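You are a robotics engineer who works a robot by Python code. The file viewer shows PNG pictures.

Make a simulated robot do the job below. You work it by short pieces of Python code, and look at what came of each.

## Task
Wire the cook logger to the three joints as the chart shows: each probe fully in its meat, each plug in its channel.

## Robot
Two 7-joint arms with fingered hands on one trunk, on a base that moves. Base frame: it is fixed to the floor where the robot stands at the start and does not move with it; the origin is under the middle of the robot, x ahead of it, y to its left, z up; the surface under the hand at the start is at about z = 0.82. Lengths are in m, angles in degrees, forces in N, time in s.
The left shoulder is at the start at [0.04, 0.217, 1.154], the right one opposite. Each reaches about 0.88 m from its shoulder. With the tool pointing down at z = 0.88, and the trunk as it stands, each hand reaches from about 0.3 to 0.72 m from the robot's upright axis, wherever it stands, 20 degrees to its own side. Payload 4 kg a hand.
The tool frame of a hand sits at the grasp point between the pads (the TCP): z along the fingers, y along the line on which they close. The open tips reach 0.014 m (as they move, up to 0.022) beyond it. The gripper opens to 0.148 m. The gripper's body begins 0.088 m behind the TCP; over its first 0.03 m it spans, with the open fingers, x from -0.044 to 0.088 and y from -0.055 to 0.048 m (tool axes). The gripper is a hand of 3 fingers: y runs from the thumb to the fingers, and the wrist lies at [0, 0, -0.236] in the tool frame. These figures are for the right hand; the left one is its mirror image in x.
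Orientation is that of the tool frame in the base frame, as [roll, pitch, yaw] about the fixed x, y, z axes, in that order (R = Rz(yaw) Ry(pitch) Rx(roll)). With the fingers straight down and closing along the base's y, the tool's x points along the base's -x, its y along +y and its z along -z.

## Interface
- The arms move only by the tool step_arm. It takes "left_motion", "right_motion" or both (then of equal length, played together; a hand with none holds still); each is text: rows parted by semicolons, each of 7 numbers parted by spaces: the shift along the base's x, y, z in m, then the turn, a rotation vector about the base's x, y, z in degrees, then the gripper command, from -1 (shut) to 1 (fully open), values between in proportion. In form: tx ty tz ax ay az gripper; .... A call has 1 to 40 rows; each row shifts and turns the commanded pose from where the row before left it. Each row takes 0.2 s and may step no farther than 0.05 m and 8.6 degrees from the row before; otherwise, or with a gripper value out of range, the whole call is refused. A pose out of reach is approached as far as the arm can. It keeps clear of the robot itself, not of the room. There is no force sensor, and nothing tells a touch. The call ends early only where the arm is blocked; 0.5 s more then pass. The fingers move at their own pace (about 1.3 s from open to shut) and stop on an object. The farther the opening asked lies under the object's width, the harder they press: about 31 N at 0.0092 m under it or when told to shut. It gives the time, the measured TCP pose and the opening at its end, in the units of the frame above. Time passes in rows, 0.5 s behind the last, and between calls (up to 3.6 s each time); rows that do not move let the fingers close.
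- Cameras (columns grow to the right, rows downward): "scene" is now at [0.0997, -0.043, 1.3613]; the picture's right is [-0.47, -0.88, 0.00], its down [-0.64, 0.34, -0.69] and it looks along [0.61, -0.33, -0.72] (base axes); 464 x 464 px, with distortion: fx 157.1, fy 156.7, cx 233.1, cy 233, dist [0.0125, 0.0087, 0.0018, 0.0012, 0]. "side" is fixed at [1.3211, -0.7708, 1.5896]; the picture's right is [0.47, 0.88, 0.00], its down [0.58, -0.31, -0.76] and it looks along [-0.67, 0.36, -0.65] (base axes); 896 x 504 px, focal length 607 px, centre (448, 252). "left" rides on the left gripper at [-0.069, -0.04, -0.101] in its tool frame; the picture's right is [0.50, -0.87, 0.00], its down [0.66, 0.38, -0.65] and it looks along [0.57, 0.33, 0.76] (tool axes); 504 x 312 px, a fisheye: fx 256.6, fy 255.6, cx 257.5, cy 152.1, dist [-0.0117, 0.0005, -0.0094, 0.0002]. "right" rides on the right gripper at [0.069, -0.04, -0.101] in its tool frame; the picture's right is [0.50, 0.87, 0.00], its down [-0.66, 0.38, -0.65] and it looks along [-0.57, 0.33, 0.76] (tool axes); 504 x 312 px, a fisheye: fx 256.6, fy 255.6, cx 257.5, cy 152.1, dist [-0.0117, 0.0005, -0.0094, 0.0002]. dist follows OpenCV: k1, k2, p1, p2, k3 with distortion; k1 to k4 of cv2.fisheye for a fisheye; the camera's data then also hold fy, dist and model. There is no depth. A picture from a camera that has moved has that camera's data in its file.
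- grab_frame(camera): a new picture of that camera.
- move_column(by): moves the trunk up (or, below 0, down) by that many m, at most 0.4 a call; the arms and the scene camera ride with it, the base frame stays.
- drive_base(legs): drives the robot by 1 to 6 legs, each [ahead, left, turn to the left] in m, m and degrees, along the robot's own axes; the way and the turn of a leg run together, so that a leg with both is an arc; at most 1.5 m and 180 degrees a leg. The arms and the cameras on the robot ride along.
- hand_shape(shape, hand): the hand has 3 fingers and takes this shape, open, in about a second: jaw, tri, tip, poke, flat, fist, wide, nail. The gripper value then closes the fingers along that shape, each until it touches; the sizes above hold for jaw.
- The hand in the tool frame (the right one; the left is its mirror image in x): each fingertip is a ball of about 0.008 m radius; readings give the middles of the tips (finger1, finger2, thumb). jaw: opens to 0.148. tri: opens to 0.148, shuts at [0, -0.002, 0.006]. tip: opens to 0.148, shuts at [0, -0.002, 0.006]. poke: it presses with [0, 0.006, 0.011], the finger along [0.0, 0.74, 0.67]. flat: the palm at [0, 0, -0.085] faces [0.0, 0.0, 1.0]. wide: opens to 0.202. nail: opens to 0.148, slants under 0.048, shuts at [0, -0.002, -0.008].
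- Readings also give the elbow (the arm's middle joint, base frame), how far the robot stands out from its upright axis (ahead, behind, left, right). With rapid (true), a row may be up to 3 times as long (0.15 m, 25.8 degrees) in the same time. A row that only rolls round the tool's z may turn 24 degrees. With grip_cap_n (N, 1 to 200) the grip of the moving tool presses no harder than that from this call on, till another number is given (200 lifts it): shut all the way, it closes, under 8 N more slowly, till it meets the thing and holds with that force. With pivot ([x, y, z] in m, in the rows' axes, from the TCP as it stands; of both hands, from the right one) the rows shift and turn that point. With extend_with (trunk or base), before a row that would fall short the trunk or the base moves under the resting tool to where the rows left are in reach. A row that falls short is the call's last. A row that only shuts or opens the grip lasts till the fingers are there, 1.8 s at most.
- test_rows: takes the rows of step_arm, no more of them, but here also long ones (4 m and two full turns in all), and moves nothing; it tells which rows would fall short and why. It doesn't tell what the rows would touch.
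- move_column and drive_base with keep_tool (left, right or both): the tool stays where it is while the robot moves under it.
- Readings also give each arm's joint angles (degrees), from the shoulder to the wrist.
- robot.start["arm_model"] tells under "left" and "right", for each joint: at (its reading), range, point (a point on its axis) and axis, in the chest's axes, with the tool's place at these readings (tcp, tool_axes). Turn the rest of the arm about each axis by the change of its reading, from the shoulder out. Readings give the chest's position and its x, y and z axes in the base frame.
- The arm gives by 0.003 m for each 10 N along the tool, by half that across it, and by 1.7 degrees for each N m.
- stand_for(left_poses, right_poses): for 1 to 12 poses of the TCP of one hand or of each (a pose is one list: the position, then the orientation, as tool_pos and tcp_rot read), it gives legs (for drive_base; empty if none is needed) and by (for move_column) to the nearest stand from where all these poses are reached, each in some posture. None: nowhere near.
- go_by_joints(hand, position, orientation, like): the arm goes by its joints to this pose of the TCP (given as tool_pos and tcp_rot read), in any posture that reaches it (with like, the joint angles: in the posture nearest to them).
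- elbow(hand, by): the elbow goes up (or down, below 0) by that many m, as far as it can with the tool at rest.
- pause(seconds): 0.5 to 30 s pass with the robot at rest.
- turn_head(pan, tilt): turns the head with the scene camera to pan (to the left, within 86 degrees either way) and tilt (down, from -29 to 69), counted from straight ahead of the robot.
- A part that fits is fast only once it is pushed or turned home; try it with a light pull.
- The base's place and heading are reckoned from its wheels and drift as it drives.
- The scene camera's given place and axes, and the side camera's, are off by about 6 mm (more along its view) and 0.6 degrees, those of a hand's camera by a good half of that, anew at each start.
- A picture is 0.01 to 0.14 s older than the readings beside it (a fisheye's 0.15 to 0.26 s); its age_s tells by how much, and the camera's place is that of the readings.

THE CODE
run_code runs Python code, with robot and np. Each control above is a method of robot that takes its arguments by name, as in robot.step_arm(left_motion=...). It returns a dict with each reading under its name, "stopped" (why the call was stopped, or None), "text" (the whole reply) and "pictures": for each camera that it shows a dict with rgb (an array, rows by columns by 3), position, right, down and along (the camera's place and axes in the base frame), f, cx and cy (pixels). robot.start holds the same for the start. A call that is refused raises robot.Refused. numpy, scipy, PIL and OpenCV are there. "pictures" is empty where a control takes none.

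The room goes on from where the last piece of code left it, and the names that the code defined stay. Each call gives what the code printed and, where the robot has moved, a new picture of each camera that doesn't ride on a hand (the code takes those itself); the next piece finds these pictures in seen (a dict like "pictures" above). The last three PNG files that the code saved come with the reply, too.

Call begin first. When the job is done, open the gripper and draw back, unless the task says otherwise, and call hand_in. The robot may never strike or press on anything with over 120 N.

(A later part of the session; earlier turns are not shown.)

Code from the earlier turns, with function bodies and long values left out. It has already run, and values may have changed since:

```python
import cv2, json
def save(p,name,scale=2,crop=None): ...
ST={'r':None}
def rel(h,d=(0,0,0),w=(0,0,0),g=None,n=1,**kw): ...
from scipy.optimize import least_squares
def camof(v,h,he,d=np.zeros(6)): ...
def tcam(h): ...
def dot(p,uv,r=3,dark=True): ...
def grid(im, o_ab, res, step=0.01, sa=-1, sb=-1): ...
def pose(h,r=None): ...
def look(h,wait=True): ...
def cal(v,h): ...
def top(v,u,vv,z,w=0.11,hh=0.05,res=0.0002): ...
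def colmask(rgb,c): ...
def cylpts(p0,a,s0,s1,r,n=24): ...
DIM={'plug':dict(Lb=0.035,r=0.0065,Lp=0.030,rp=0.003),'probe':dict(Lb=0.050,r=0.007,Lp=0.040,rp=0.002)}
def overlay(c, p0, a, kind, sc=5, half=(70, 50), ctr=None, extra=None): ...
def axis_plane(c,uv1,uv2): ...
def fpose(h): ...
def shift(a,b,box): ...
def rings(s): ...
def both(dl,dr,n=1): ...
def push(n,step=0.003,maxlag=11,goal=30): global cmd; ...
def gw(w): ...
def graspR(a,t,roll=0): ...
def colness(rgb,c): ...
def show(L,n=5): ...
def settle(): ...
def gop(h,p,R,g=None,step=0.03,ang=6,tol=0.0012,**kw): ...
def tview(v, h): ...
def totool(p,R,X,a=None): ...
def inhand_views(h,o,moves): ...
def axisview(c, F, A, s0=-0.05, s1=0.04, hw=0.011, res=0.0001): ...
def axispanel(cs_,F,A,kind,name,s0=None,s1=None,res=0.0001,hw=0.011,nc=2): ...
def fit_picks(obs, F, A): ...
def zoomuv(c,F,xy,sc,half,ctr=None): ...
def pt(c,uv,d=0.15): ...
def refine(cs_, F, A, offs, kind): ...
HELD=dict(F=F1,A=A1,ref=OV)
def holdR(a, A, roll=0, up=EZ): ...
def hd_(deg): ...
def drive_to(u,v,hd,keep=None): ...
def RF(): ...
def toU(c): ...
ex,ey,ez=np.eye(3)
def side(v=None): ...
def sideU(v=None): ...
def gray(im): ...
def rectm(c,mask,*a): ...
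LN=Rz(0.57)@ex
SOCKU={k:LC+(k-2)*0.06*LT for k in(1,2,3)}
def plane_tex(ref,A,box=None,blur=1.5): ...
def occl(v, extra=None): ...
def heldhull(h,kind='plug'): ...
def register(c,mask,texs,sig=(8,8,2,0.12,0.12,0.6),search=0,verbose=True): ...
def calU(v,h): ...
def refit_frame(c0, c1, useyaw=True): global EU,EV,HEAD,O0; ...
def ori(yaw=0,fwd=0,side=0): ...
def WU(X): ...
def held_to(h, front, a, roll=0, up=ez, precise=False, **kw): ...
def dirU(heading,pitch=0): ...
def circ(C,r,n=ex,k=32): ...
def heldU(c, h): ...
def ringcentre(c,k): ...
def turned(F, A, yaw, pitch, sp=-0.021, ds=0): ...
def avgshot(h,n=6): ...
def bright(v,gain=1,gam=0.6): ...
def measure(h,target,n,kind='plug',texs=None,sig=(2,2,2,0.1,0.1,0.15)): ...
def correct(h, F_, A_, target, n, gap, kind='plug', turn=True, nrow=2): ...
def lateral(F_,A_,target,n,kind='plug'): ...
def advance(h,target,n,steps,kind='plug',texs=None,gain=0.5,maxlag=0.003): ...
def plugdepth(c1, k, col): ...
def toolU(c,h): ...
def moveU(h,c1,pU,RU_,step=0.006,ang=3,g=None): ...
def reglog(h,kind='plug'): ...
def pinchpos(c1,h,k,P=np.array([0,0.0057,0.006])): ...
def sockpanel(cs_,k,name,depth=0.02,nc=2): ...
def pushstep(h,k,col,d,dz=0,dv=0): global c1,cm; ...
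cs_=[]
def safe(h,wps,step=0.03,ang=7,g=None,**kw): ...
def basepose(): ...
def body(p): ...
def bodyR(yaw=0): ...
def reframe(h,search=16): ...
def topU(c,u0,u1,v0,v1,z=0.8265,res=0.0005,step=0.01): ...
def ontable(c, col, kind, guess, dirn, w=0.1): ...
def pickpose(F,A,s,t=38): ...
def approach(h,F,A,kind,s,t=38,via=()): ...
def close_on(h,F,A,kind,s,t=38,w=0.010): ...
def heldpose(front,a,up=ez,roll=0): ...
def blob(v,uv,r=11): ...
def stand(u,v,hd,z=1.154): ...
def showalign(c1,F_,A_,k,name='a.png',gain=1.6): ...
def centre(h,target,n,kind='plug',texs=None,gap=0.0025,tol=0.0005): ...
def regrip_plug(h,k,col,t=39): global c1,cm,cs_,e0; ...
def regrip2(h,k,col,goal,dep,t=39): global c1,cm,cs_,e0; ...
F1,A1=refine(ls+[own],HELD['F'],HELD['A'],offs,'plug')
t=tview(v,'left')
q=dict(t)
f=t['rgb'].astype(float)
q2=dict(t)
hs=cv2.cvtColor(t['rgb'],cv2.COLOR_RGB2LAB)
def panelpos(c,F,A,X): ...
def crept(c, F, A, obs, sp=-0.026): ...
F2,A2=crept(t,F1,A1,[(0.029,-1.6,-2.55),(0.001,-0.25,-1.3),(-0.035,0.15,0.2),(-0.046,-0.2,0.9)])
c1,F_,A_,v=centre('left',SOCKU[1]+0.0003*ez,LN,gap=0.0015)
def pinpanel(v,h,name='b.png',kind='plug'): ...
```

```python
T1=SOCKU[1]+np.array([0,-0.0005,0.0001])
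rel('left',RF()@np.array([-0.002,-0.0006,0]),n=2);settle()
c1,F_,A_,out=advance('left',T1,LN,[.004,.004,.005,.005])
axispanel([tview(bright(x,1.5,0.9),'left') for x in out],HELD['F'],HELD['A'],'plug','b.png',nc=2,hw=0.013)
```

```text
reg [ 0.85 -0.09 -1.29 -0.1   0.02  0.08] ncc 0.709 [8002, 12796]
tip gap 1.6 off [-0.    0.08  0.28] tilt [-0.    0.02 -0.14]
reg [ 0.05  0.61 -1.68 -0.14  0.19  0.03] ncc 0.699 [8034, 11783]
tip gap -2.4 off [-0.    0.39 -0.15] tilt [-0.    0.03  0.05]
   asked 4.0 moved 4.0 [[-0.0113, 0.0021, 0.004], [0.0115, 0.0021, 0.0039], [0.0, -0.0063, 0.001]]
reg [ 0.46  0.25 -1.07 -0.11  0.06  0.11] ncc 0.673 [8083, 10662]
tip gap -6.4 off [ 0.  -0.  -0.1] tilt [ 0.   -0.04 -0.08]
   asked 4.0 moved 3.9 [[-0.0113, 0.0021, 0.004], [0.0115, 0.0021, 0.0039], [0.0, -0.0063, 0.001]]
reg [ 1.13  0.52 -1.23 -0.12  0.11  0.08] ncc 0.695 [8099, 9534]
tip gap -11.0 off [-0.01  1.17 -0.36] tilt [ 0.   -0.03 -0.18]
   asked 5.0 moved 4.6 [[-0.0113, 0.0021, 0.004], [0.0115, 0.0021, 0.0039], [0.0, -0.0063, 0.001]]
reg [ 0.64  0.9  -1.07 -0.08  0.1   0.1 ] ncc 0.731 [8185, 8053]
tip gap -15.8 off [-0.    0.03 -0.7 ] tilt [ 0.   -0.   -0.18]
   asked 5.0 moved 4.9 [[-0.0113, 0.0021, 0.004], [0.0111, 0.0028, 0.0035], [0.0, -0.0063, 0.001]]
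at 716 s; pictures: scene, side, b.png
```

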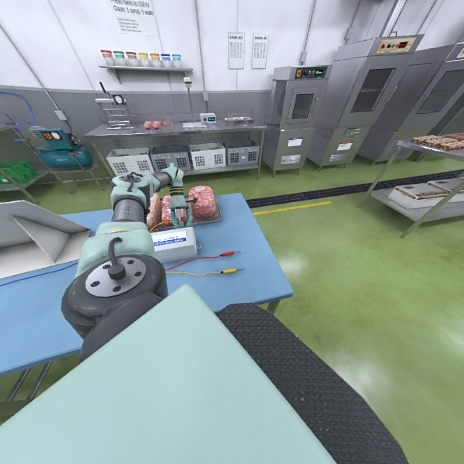

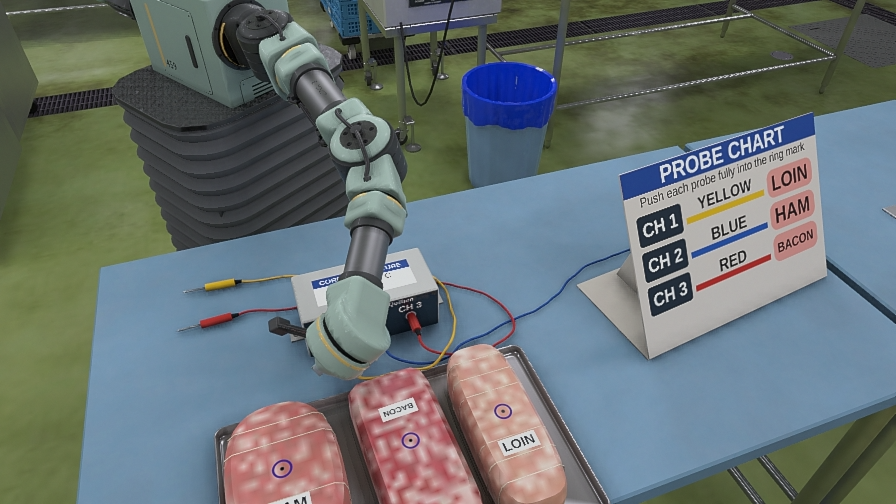

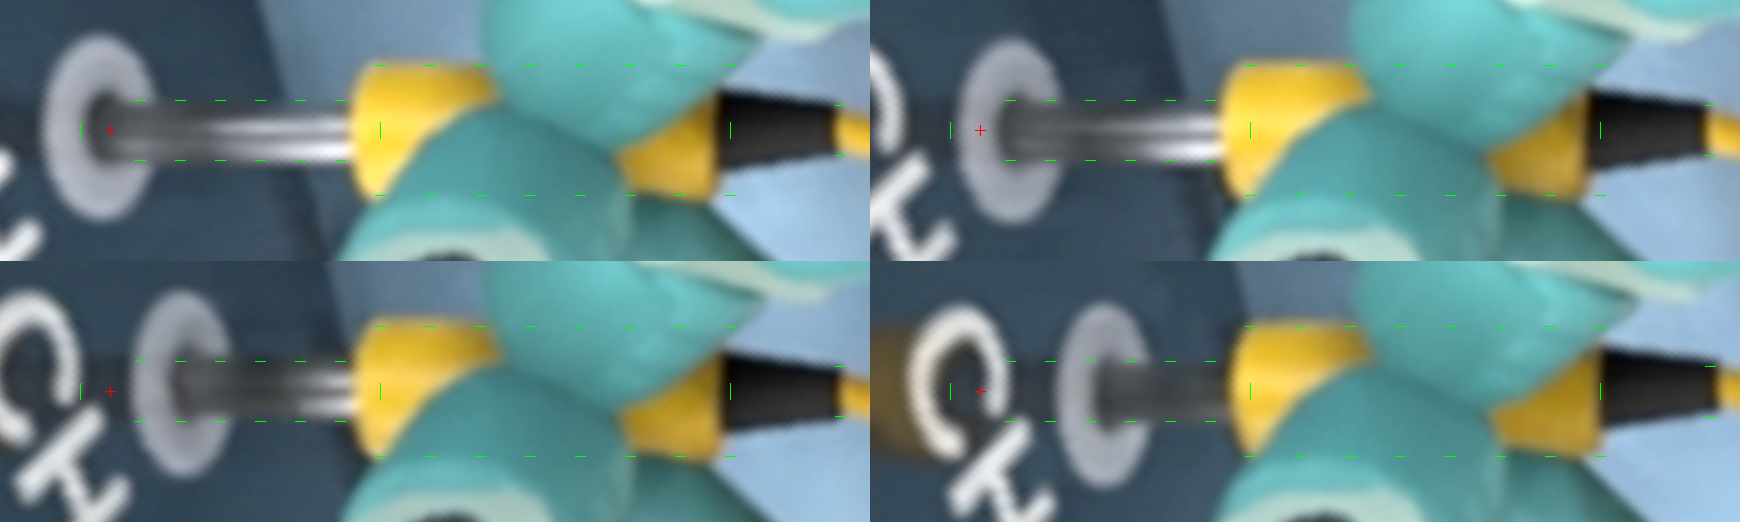

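```python
c1,F_,A_,out=advance('left',T1+0.0004*ez,LN,[.003,.003])
print(plugdepth(c1,1,'yellow'))
axispanel([tview(bright(x,1.5,0.9),'left') for x in out],HELD['F'],HELD['A'],'plug','b.png',nc=2,hw=0.013)
```

```text
reg [ 0.64  0.91 -1.08 -0.08  0.1   0.11] ncc 0.728 [8185, 8073]
tip gap -15.8 off [-0.    0.03 -1.1 ] tilt [ 0.   -0.01 -0.17]
reg [ 0.99  0.03 -1.16 -0.12  0.07  0.16] ncc 0.766 [8223, 6842]
tip gap -18.7 off [-0.    0.19 -0.61] tilt [ 0.   -0.04 -0.29]
   asked 3.0 moved 2.8 [[-0.0119, 0.0024, 0.004], [0.0111, 0.0028, 0.0035], [-0.0004, -0.0052, 0.0009]]
reg [ 1.13  0.04 -1.28 -0.13  0.05  0.15] ncc 0.786 [8251, 5922]
tip gap -20.5 off [-0.    0.05 -0.04] tilt [ 0.   -0.01 -0.36]
   asked 3.0 moved 1.8 [[-0.0098, 0.0034, 0.0036], [0.0111, 0.0028, 0.0035], [-0.0004, -0.0052, 0.0009]]
(np.float64(18.2), np.float64(19.4))
at 719 s; pictures: scene, side, b.png
```

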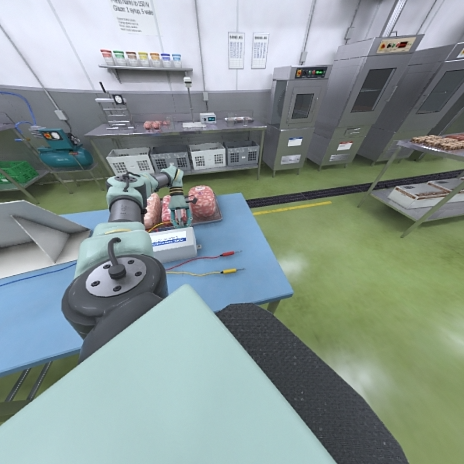

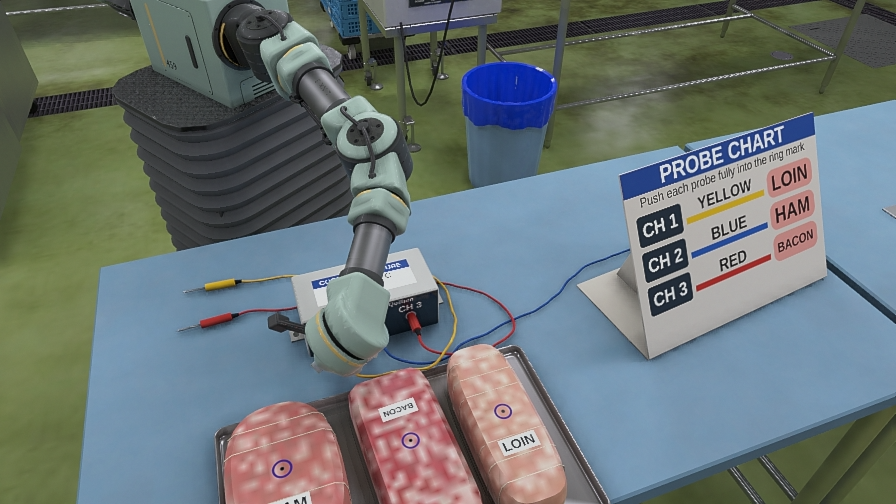

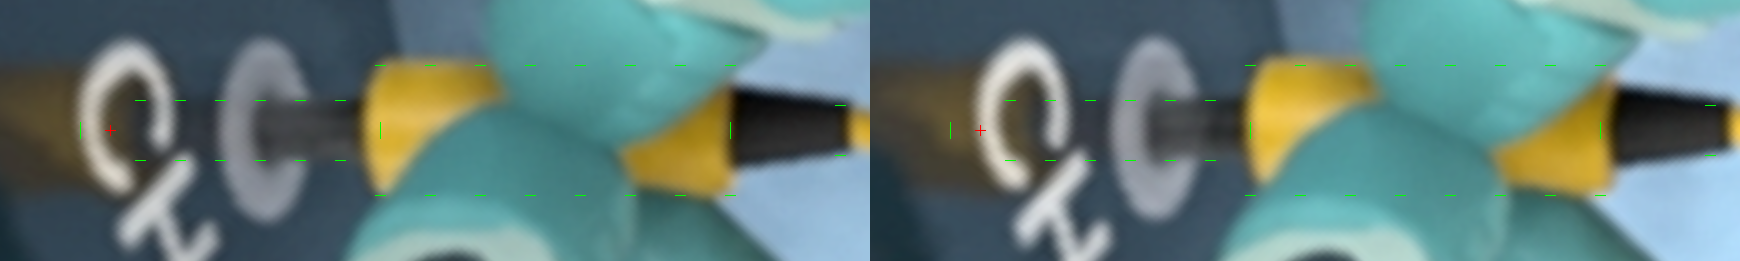

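```python
regrip_plug('left',1,'yellow')
print(rings(side()))
```

```text
depth (np.float64(18.0), np.float64(18.6))
every row is in reach
[53.   0.3 -0.1] [77.6, 69.1, -100.7, 30.2, -119.7, 146.7, 139.5]
depth (np.float64(18.0), np.float64(18.8))
[ 0.2 -0.2  1.4] 0.002 [[-0.0067, 0.0031, 0.0045], [0.0092, 0.0033, 0.0062], [0.0004, -0.0076, 0.006]] (np.float64(21.4), np.float64(13.6))
{'loin': array([599.2802, 552.3615]), 'bacon': array([589.7034, 426.5051]), 'ham': array([600.688 , 266.8122])}
at 726 s; pictures: scene, side, b.png
```

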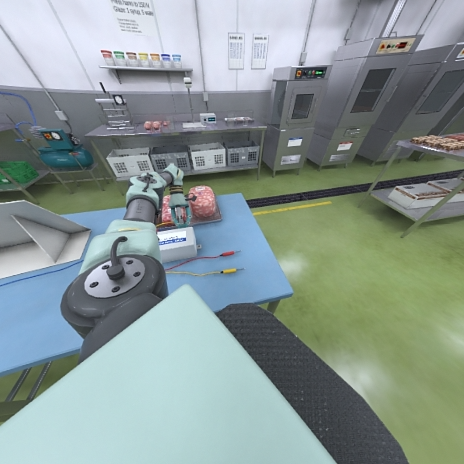

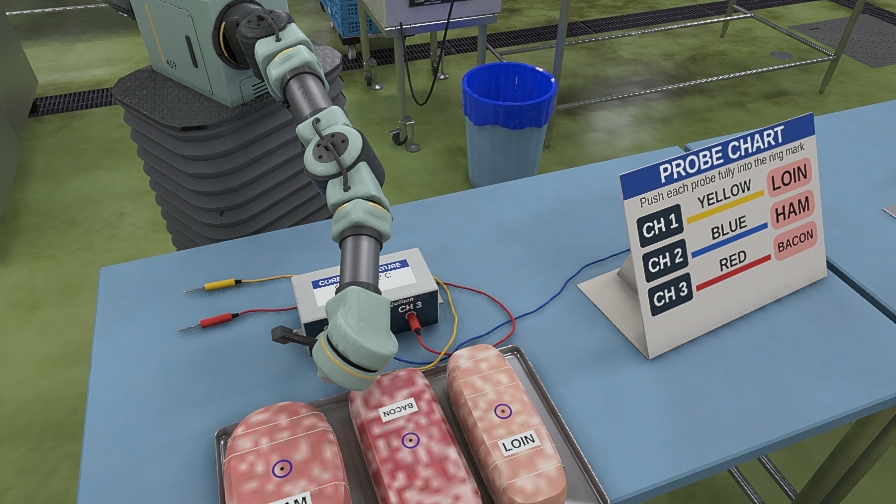

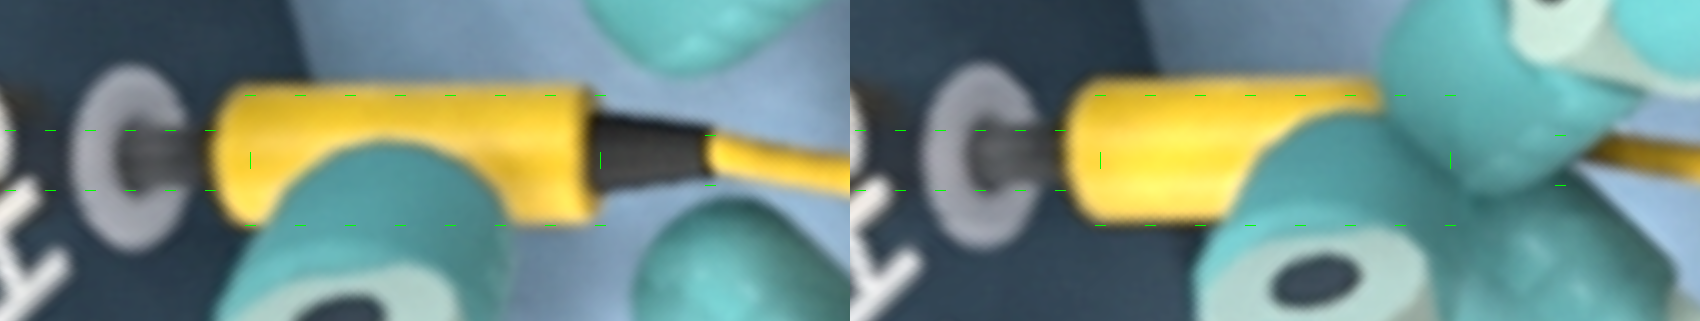

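```python
g=pushstep('left',1,'yellow',1,1.5,0)
g=pushstep('left',1,'yellow',2,0,0)
g=pushstep('left',1,'yellow',2,0,0)
sockpanel(cs_[-4:],1,'b.png',0.0186)
```

```text
at [52.7  0.   2.1] give [ 0.7 -0.3  0.7] depth (np.float64(20.8), np.float64(14.6)) [[-0.0077, 0.0045, 0.0054], [0.0081, 0.0035, 0.0059], [0.0, -0.0068, 0.0046]]
at [52.2  0.2  2.3] give [ 2.2 -0.   0.9] depth (np.float64(21.2), np.float64(14.4)) [[-0.0077, 0.0045, 0.0054], [0.0081, 0.0035, 0.0059], [0.0, -0.0068, 0.0046]]
at [51.6  0.3  2.8] give [3.6 0.1 1.4] depth (np.float64(21.8), np.float64(14.6)) [[-0.0074, 0.0046, 0.0047], [0.0083, 0.0047, 0.0055], [0.0002, -0.0061, 0.005]]
at 729 s; pictures: scene, side, b.png
```

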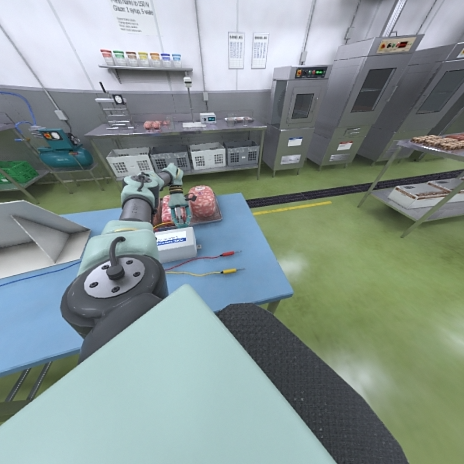

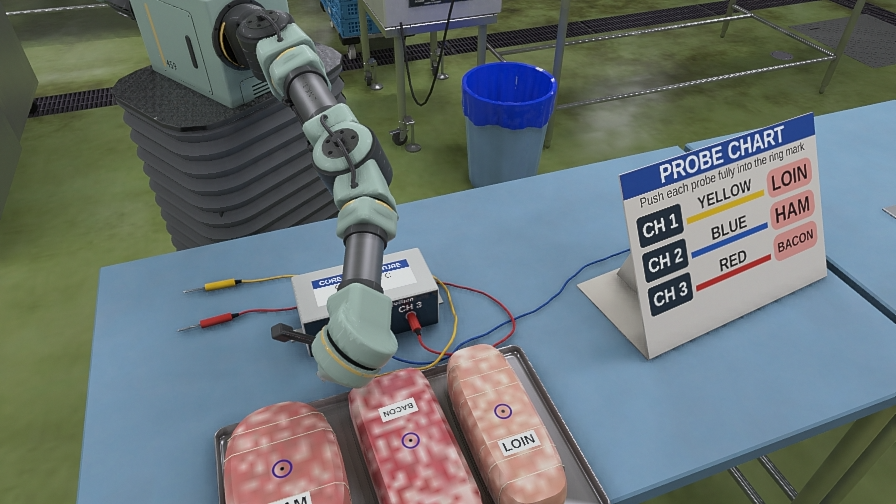

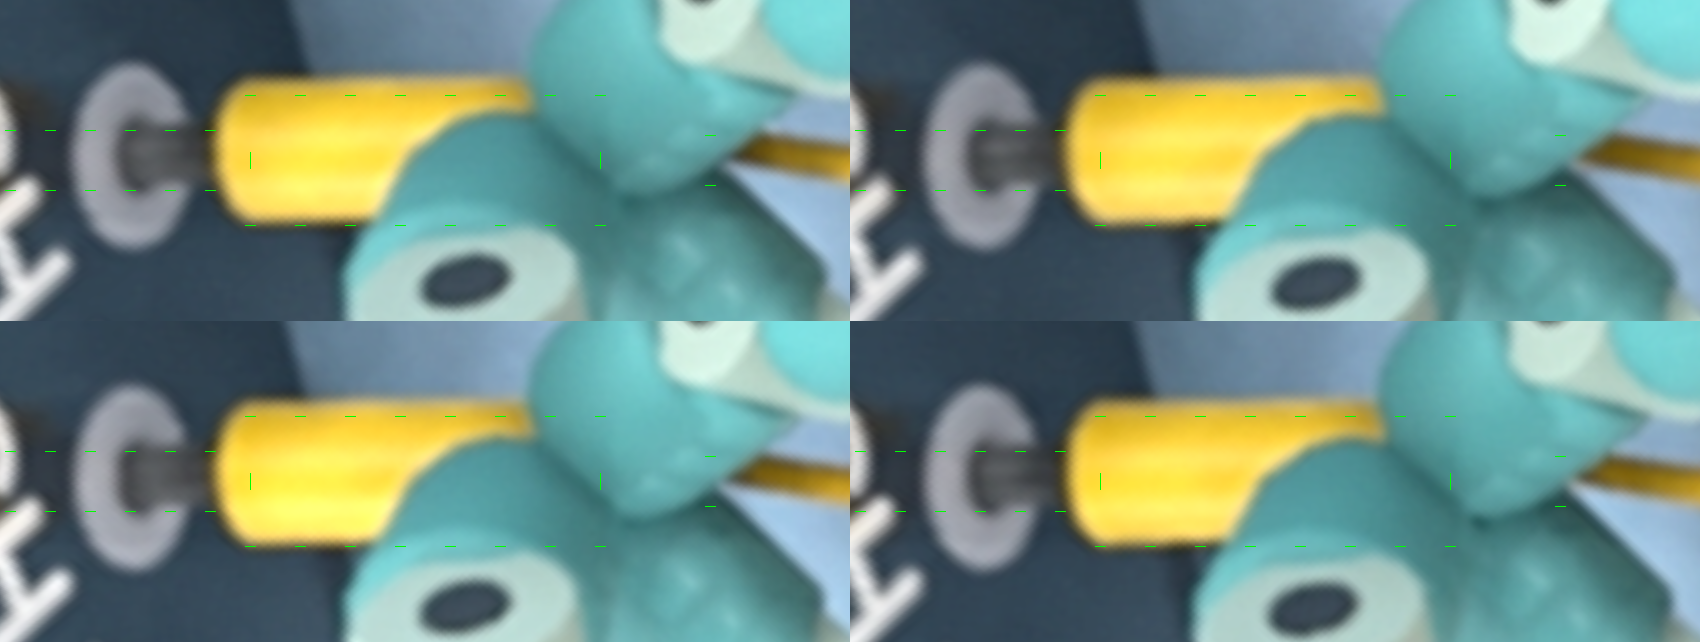

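```python
g=pushstep('left',1,'yellow',0.5,1.5,0.5)
g=pushstep('left',1,'yellow',1.5,0.5,0)
sockpanel(cs_[-2:],1,'b.png',0.0186)
```

```text
at [51.   0.6  3.6] give [ 3.5 -0.2  0.7] depth (np.float64(21.6), np.float64(15.4)) [[-0.0073, 0.0055, 0.0054], [0.0083, 0.0047, 0.0055], [0.0002, -0.0061, 0.005]]
at [49.6  0.9  4. ] give [3.6 0.1 0.6] depth (np.float64(22.8), np.float64(16.4)) [[-0.0073, 0.0055, 0.0054], [0.0078, 0.0059, 0.006], [-0.0005, -0.0045, 0.0036]]
at 732 s; pictures: scene, side, b.png
```

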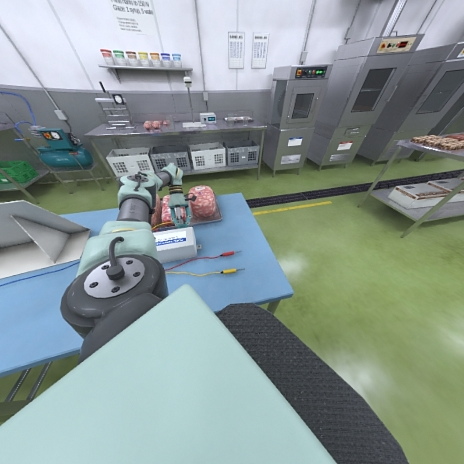

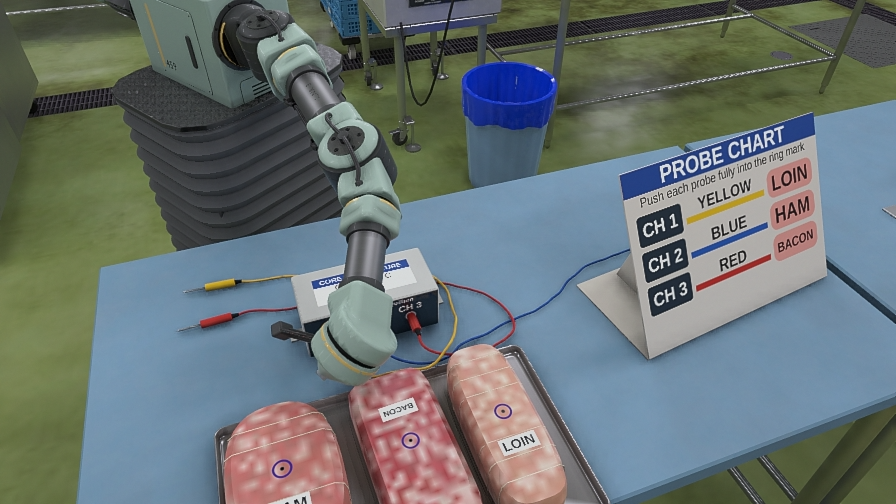

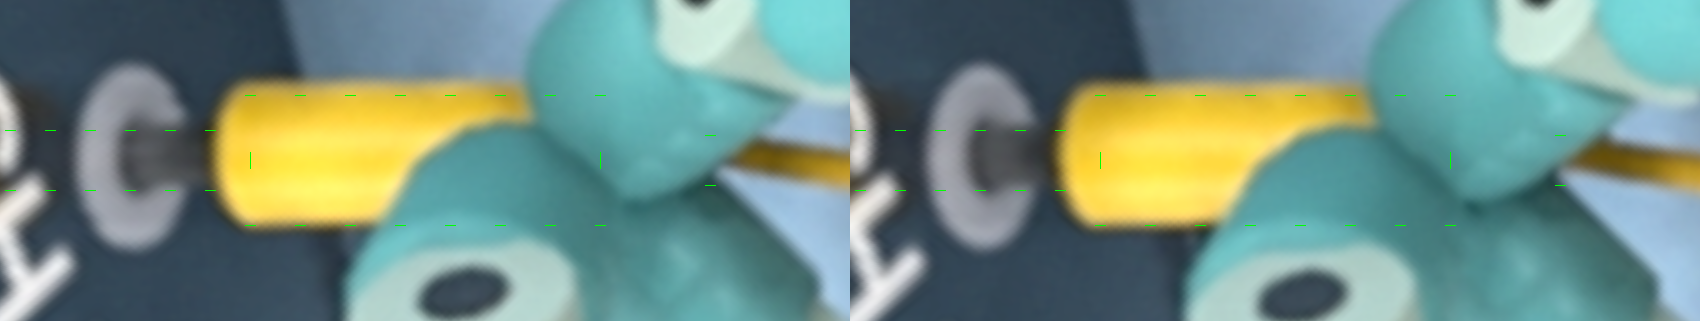

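```python
for i in range(4):
    g=pushstep('left',1,'yellow',1.5,0,0)
    if g[0]>6.3 or max(abs(t[0]) for t in ST['r']['left_fingertips'][:2])>0.0108: break
sockpanel(cs_[-4:],1,'b.png',0.022)
```

```text
at [49.3  0.7  4.3] give [ 4.8 -0.1  0.9] depth None [[-0.0073, 0.0055, 0.0054], [0.0078, 0.0059, 0.006], [-0.0005, -0.0045, 0.0036]]
at [48.6  0.8  4.7] give [5.6 0.1 1.3] depth (np.float64(23.2), np.float64(17.0)) [[-0.0081, 0.0075, 0.0063], [0.0079, 0.0068, 0.0057], [-0.0005, -0.0045, 0.0036]]
at [47.3  1.2  4.8] give [5.9 0.5 1.4] depth (np.float64(24.2), np.float64(18.0)) [[-0.0081, 0.0075, 0.0063], [0.0079, 0.0068, 0.0057], [0.0002, -0.0042, 0.0037]]
at [45.6  1.5  4.6] give [5.6 0.7 1.2] depth (np.float64(26.0), np.float64(20.0)) [[-0.0081, 0.0075, 0.0063], [0.0079, 0.0068, 0.0057], [0.0002, -0.0042, 0.0037]]
at 736 s; pictures: scene, side, b.png
```

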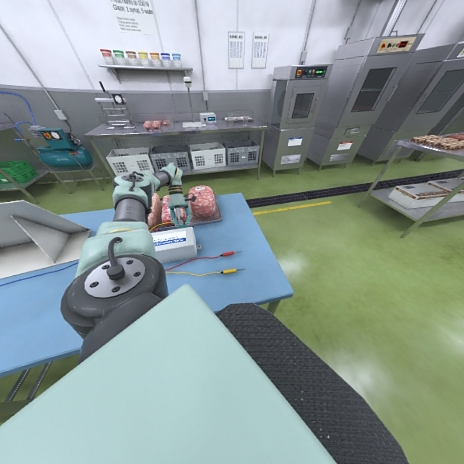

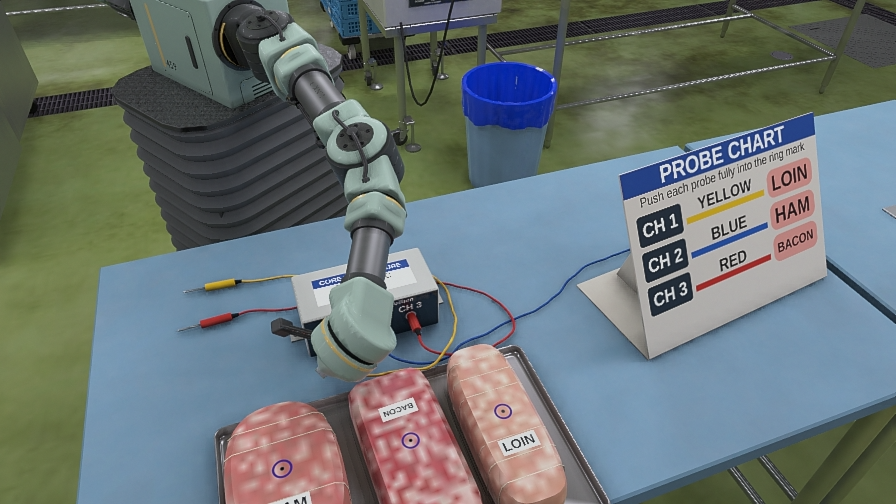

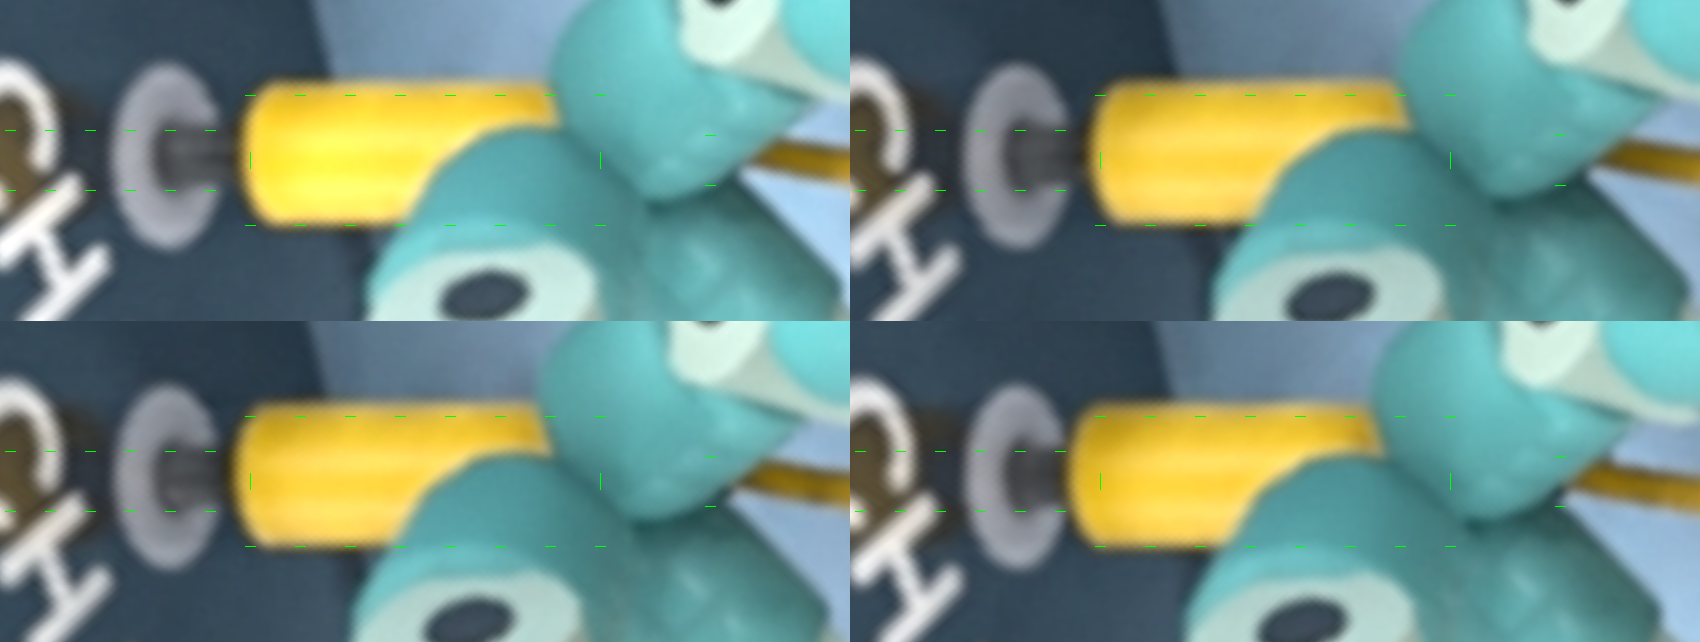

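```python
for i in range(5):
    g=pushstep('left',1,'yellow',1.5,0,0)
    e=pinchpos(c1,'left',1)
    if g[0]>6.5 or e[0]<39.5 or max(abs(t[0]) for t in ST['r']['left_fingertips'][:2])>0.0108: break
sockpanel(cs_[-4:],1,'b.png',0.030)
```

```text
at [44.4  1.5  4.8] give [5.9 0.7 1.4] depth (np.float64(27.2), np.float64(20.6)) [[-0.0081, 0.0075, 0.0063], [0.0079, 0.0068, 0.0057], [0.0002, -0.0042, 0.0037]]
at [42.9  1.6  4.8] give [6.  0.8 1.4] depth (np.float64(28.8), np.float64(22.6)) [[-0.0081, 0.0075, 0.0063], [0.0079, 0.0068, 0.0057], [0.0002, -0.0042, 0.0037]]
at [41.6  1.6  4.8] give [6.1 0.8 1.4] depth (np.float64(30.2), np.float64(23.4)) [[-0.0081, 0.0075, 0.0063], [0.0079, 0.0068, 0.0057], [0.0002, -0.0042, 0.0037]]
at [39.3  1.8  4.8] give [5.3 1.  1.4] depth (np.float64(32.0), np.float64(41.0)) [[-0.0081, 0.0075, 0.0063], [0.0079, 0.0068, 0.0057], [0.0002, -0.0042, 0.0037]]
at 741 s; pictures: scene, side, b.png
```

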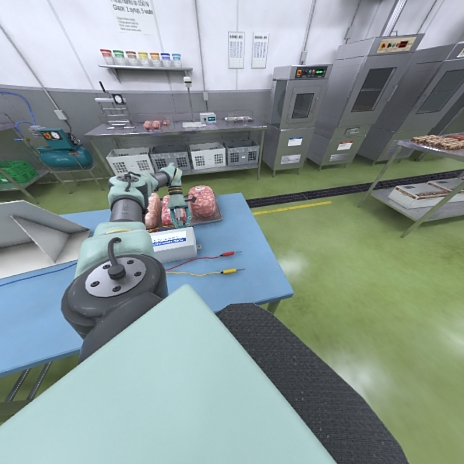

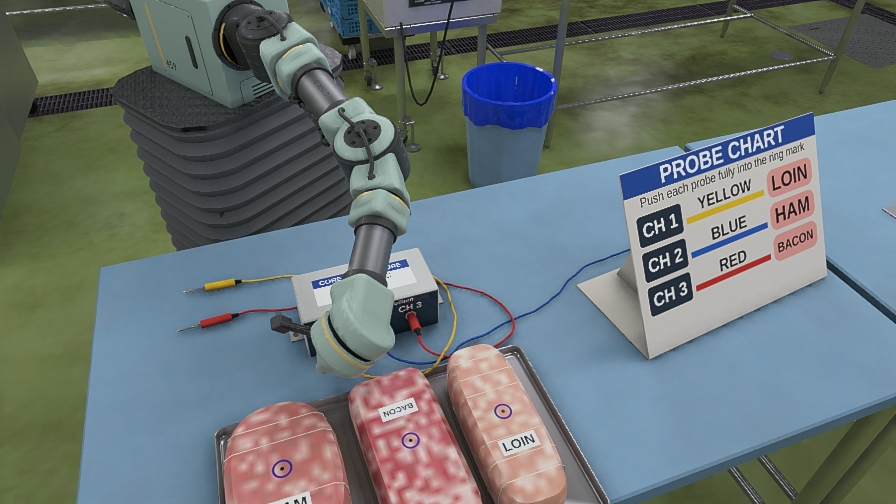

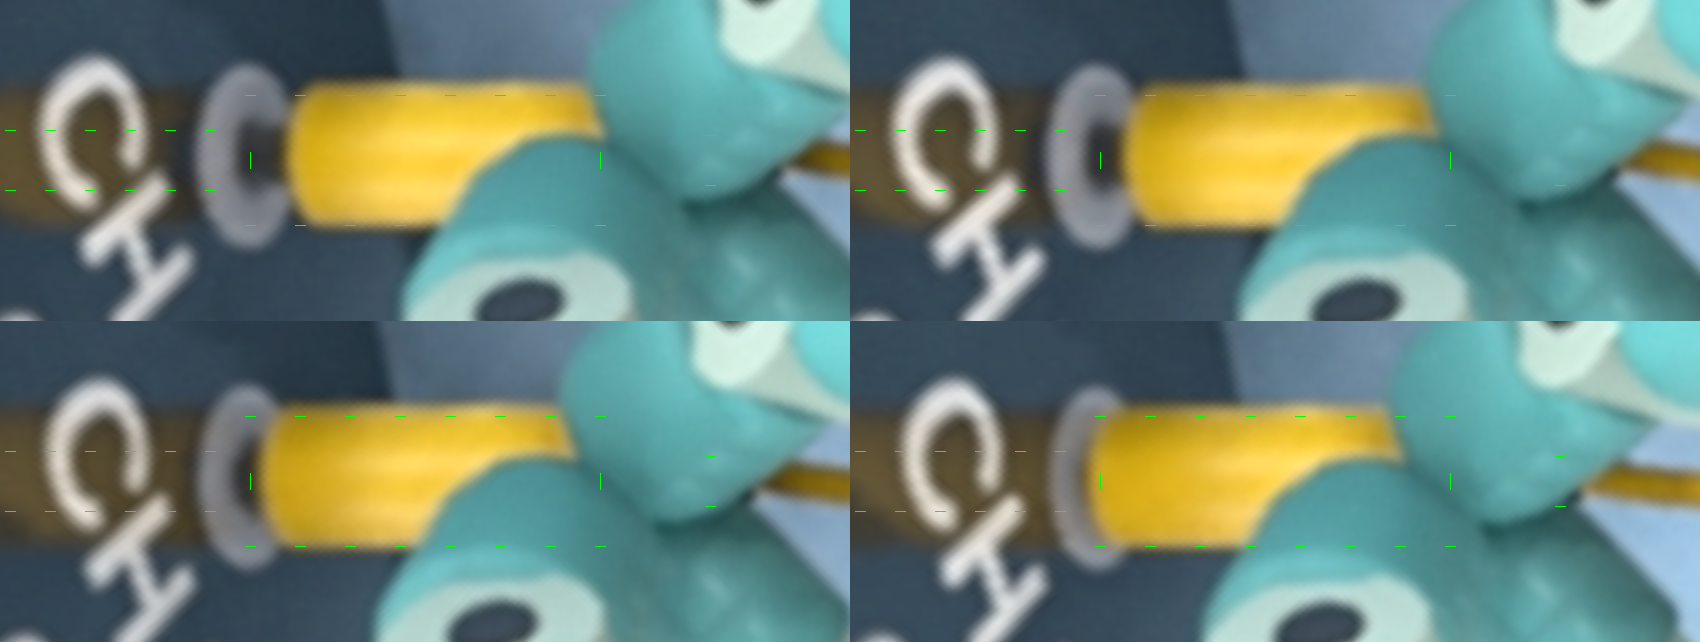

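```python
for i in range(3):
    g=pushstep('left',1,'yellow',1.3,0,0)
    e=pinchpos(c1,'left',1)
    if g[0]>6.8 or e[0]<36.0: break
sockpanel(cs_[-4:],1,'b.png',0.030)
```

```text
at [38.9  1.8  4.8] give [6.2 1.  1.4] depth (np.float64(33.0), np.float64(26.2)) [[-0.0081, 0.0075, 0.0063], [0.0079, 0.0068, 0.0057], [0.0002, -0.0042, 0.0037]]
at [37.3  1.8  4.6] give [5.9 1.  1.2] depth (np.float64(34.4), np.float64(27.8)) [[-0.0081, 0.0075, 0.0063], [0.0079, 0.0068, 0.0057], [0.0002, -0.0042, 0.0037]]
at [36.6  1.9  4.9] give [6.6 1.1 1.5] depth (np.float64(34.4), np.float64(42.4)) [[-0.0075, 0.0077, 0.0062], [0.0081, 0.0078, 0.0056], [0.0002, -0.0042, 0.0037]]
at 745 s; pictures: scene, side, b.png
```

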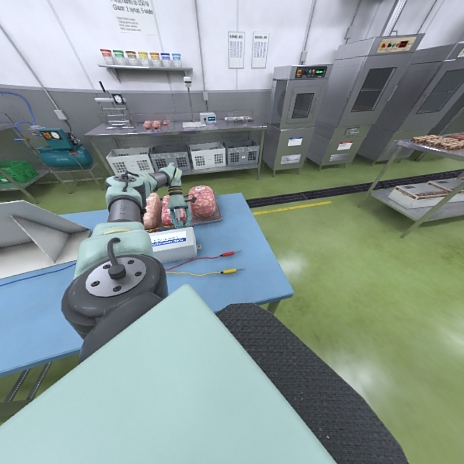

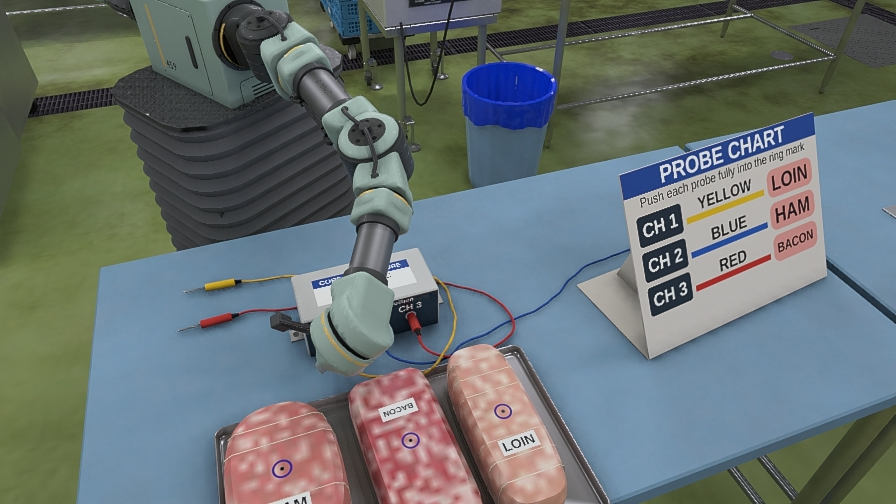

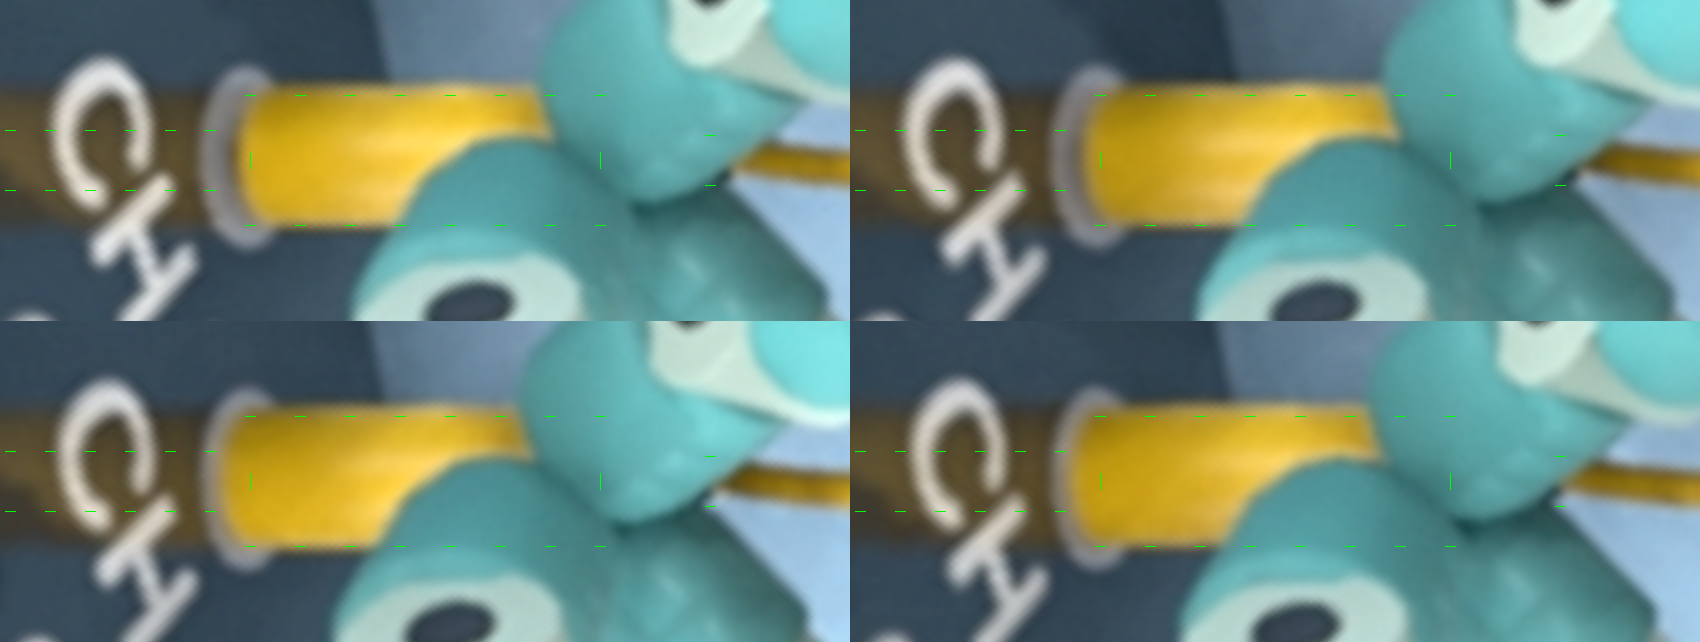

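```python
g=pushstep('left',1,'yellow',1.0,0,0);cb=c1
h='left';Lo=RF()@LN
rel(h,Lo*0.0065,n=3);rel(h,g=gw(0.022));settle();rel(h,Lo*0.006,n=2);settle()
c1,v=reglog(h);print(pinchpos(c1,h,1),plugdepth(c1,1,'yellow'));ca=c1
rel(h,(0,0,0.03),n=4);settle();c1,v=reglog(h);print(pinchpos(c1,h,1),plugdepth(c1,1,'yellow'))
sockpanel([cb,ca,c1],1,'b.png',0.030);save(c1,'a.png',2)
print(ST['r']['left_joint angles'])
```

```text
at [36.1  2.   5.5] give [7.  1.2 2.1] depth (np.float64(34.8), np.float64(28.2)) [[-0.0093, 0.0093, 0.0059], [0.0076, 0.0078, 0.006], [0.0002, -0.0042, 0.0037]]
[42.8452  0.9158  3.9482] (np.float64(29.4), np.float64(30.2))
[41.4292  1.8314 33.0636] None
[83.9, 75.5, -99.6, 43.4, -123.8, 149.5, 146.0]
at 751 s; pictures: scene, side, b.png, a.png
```

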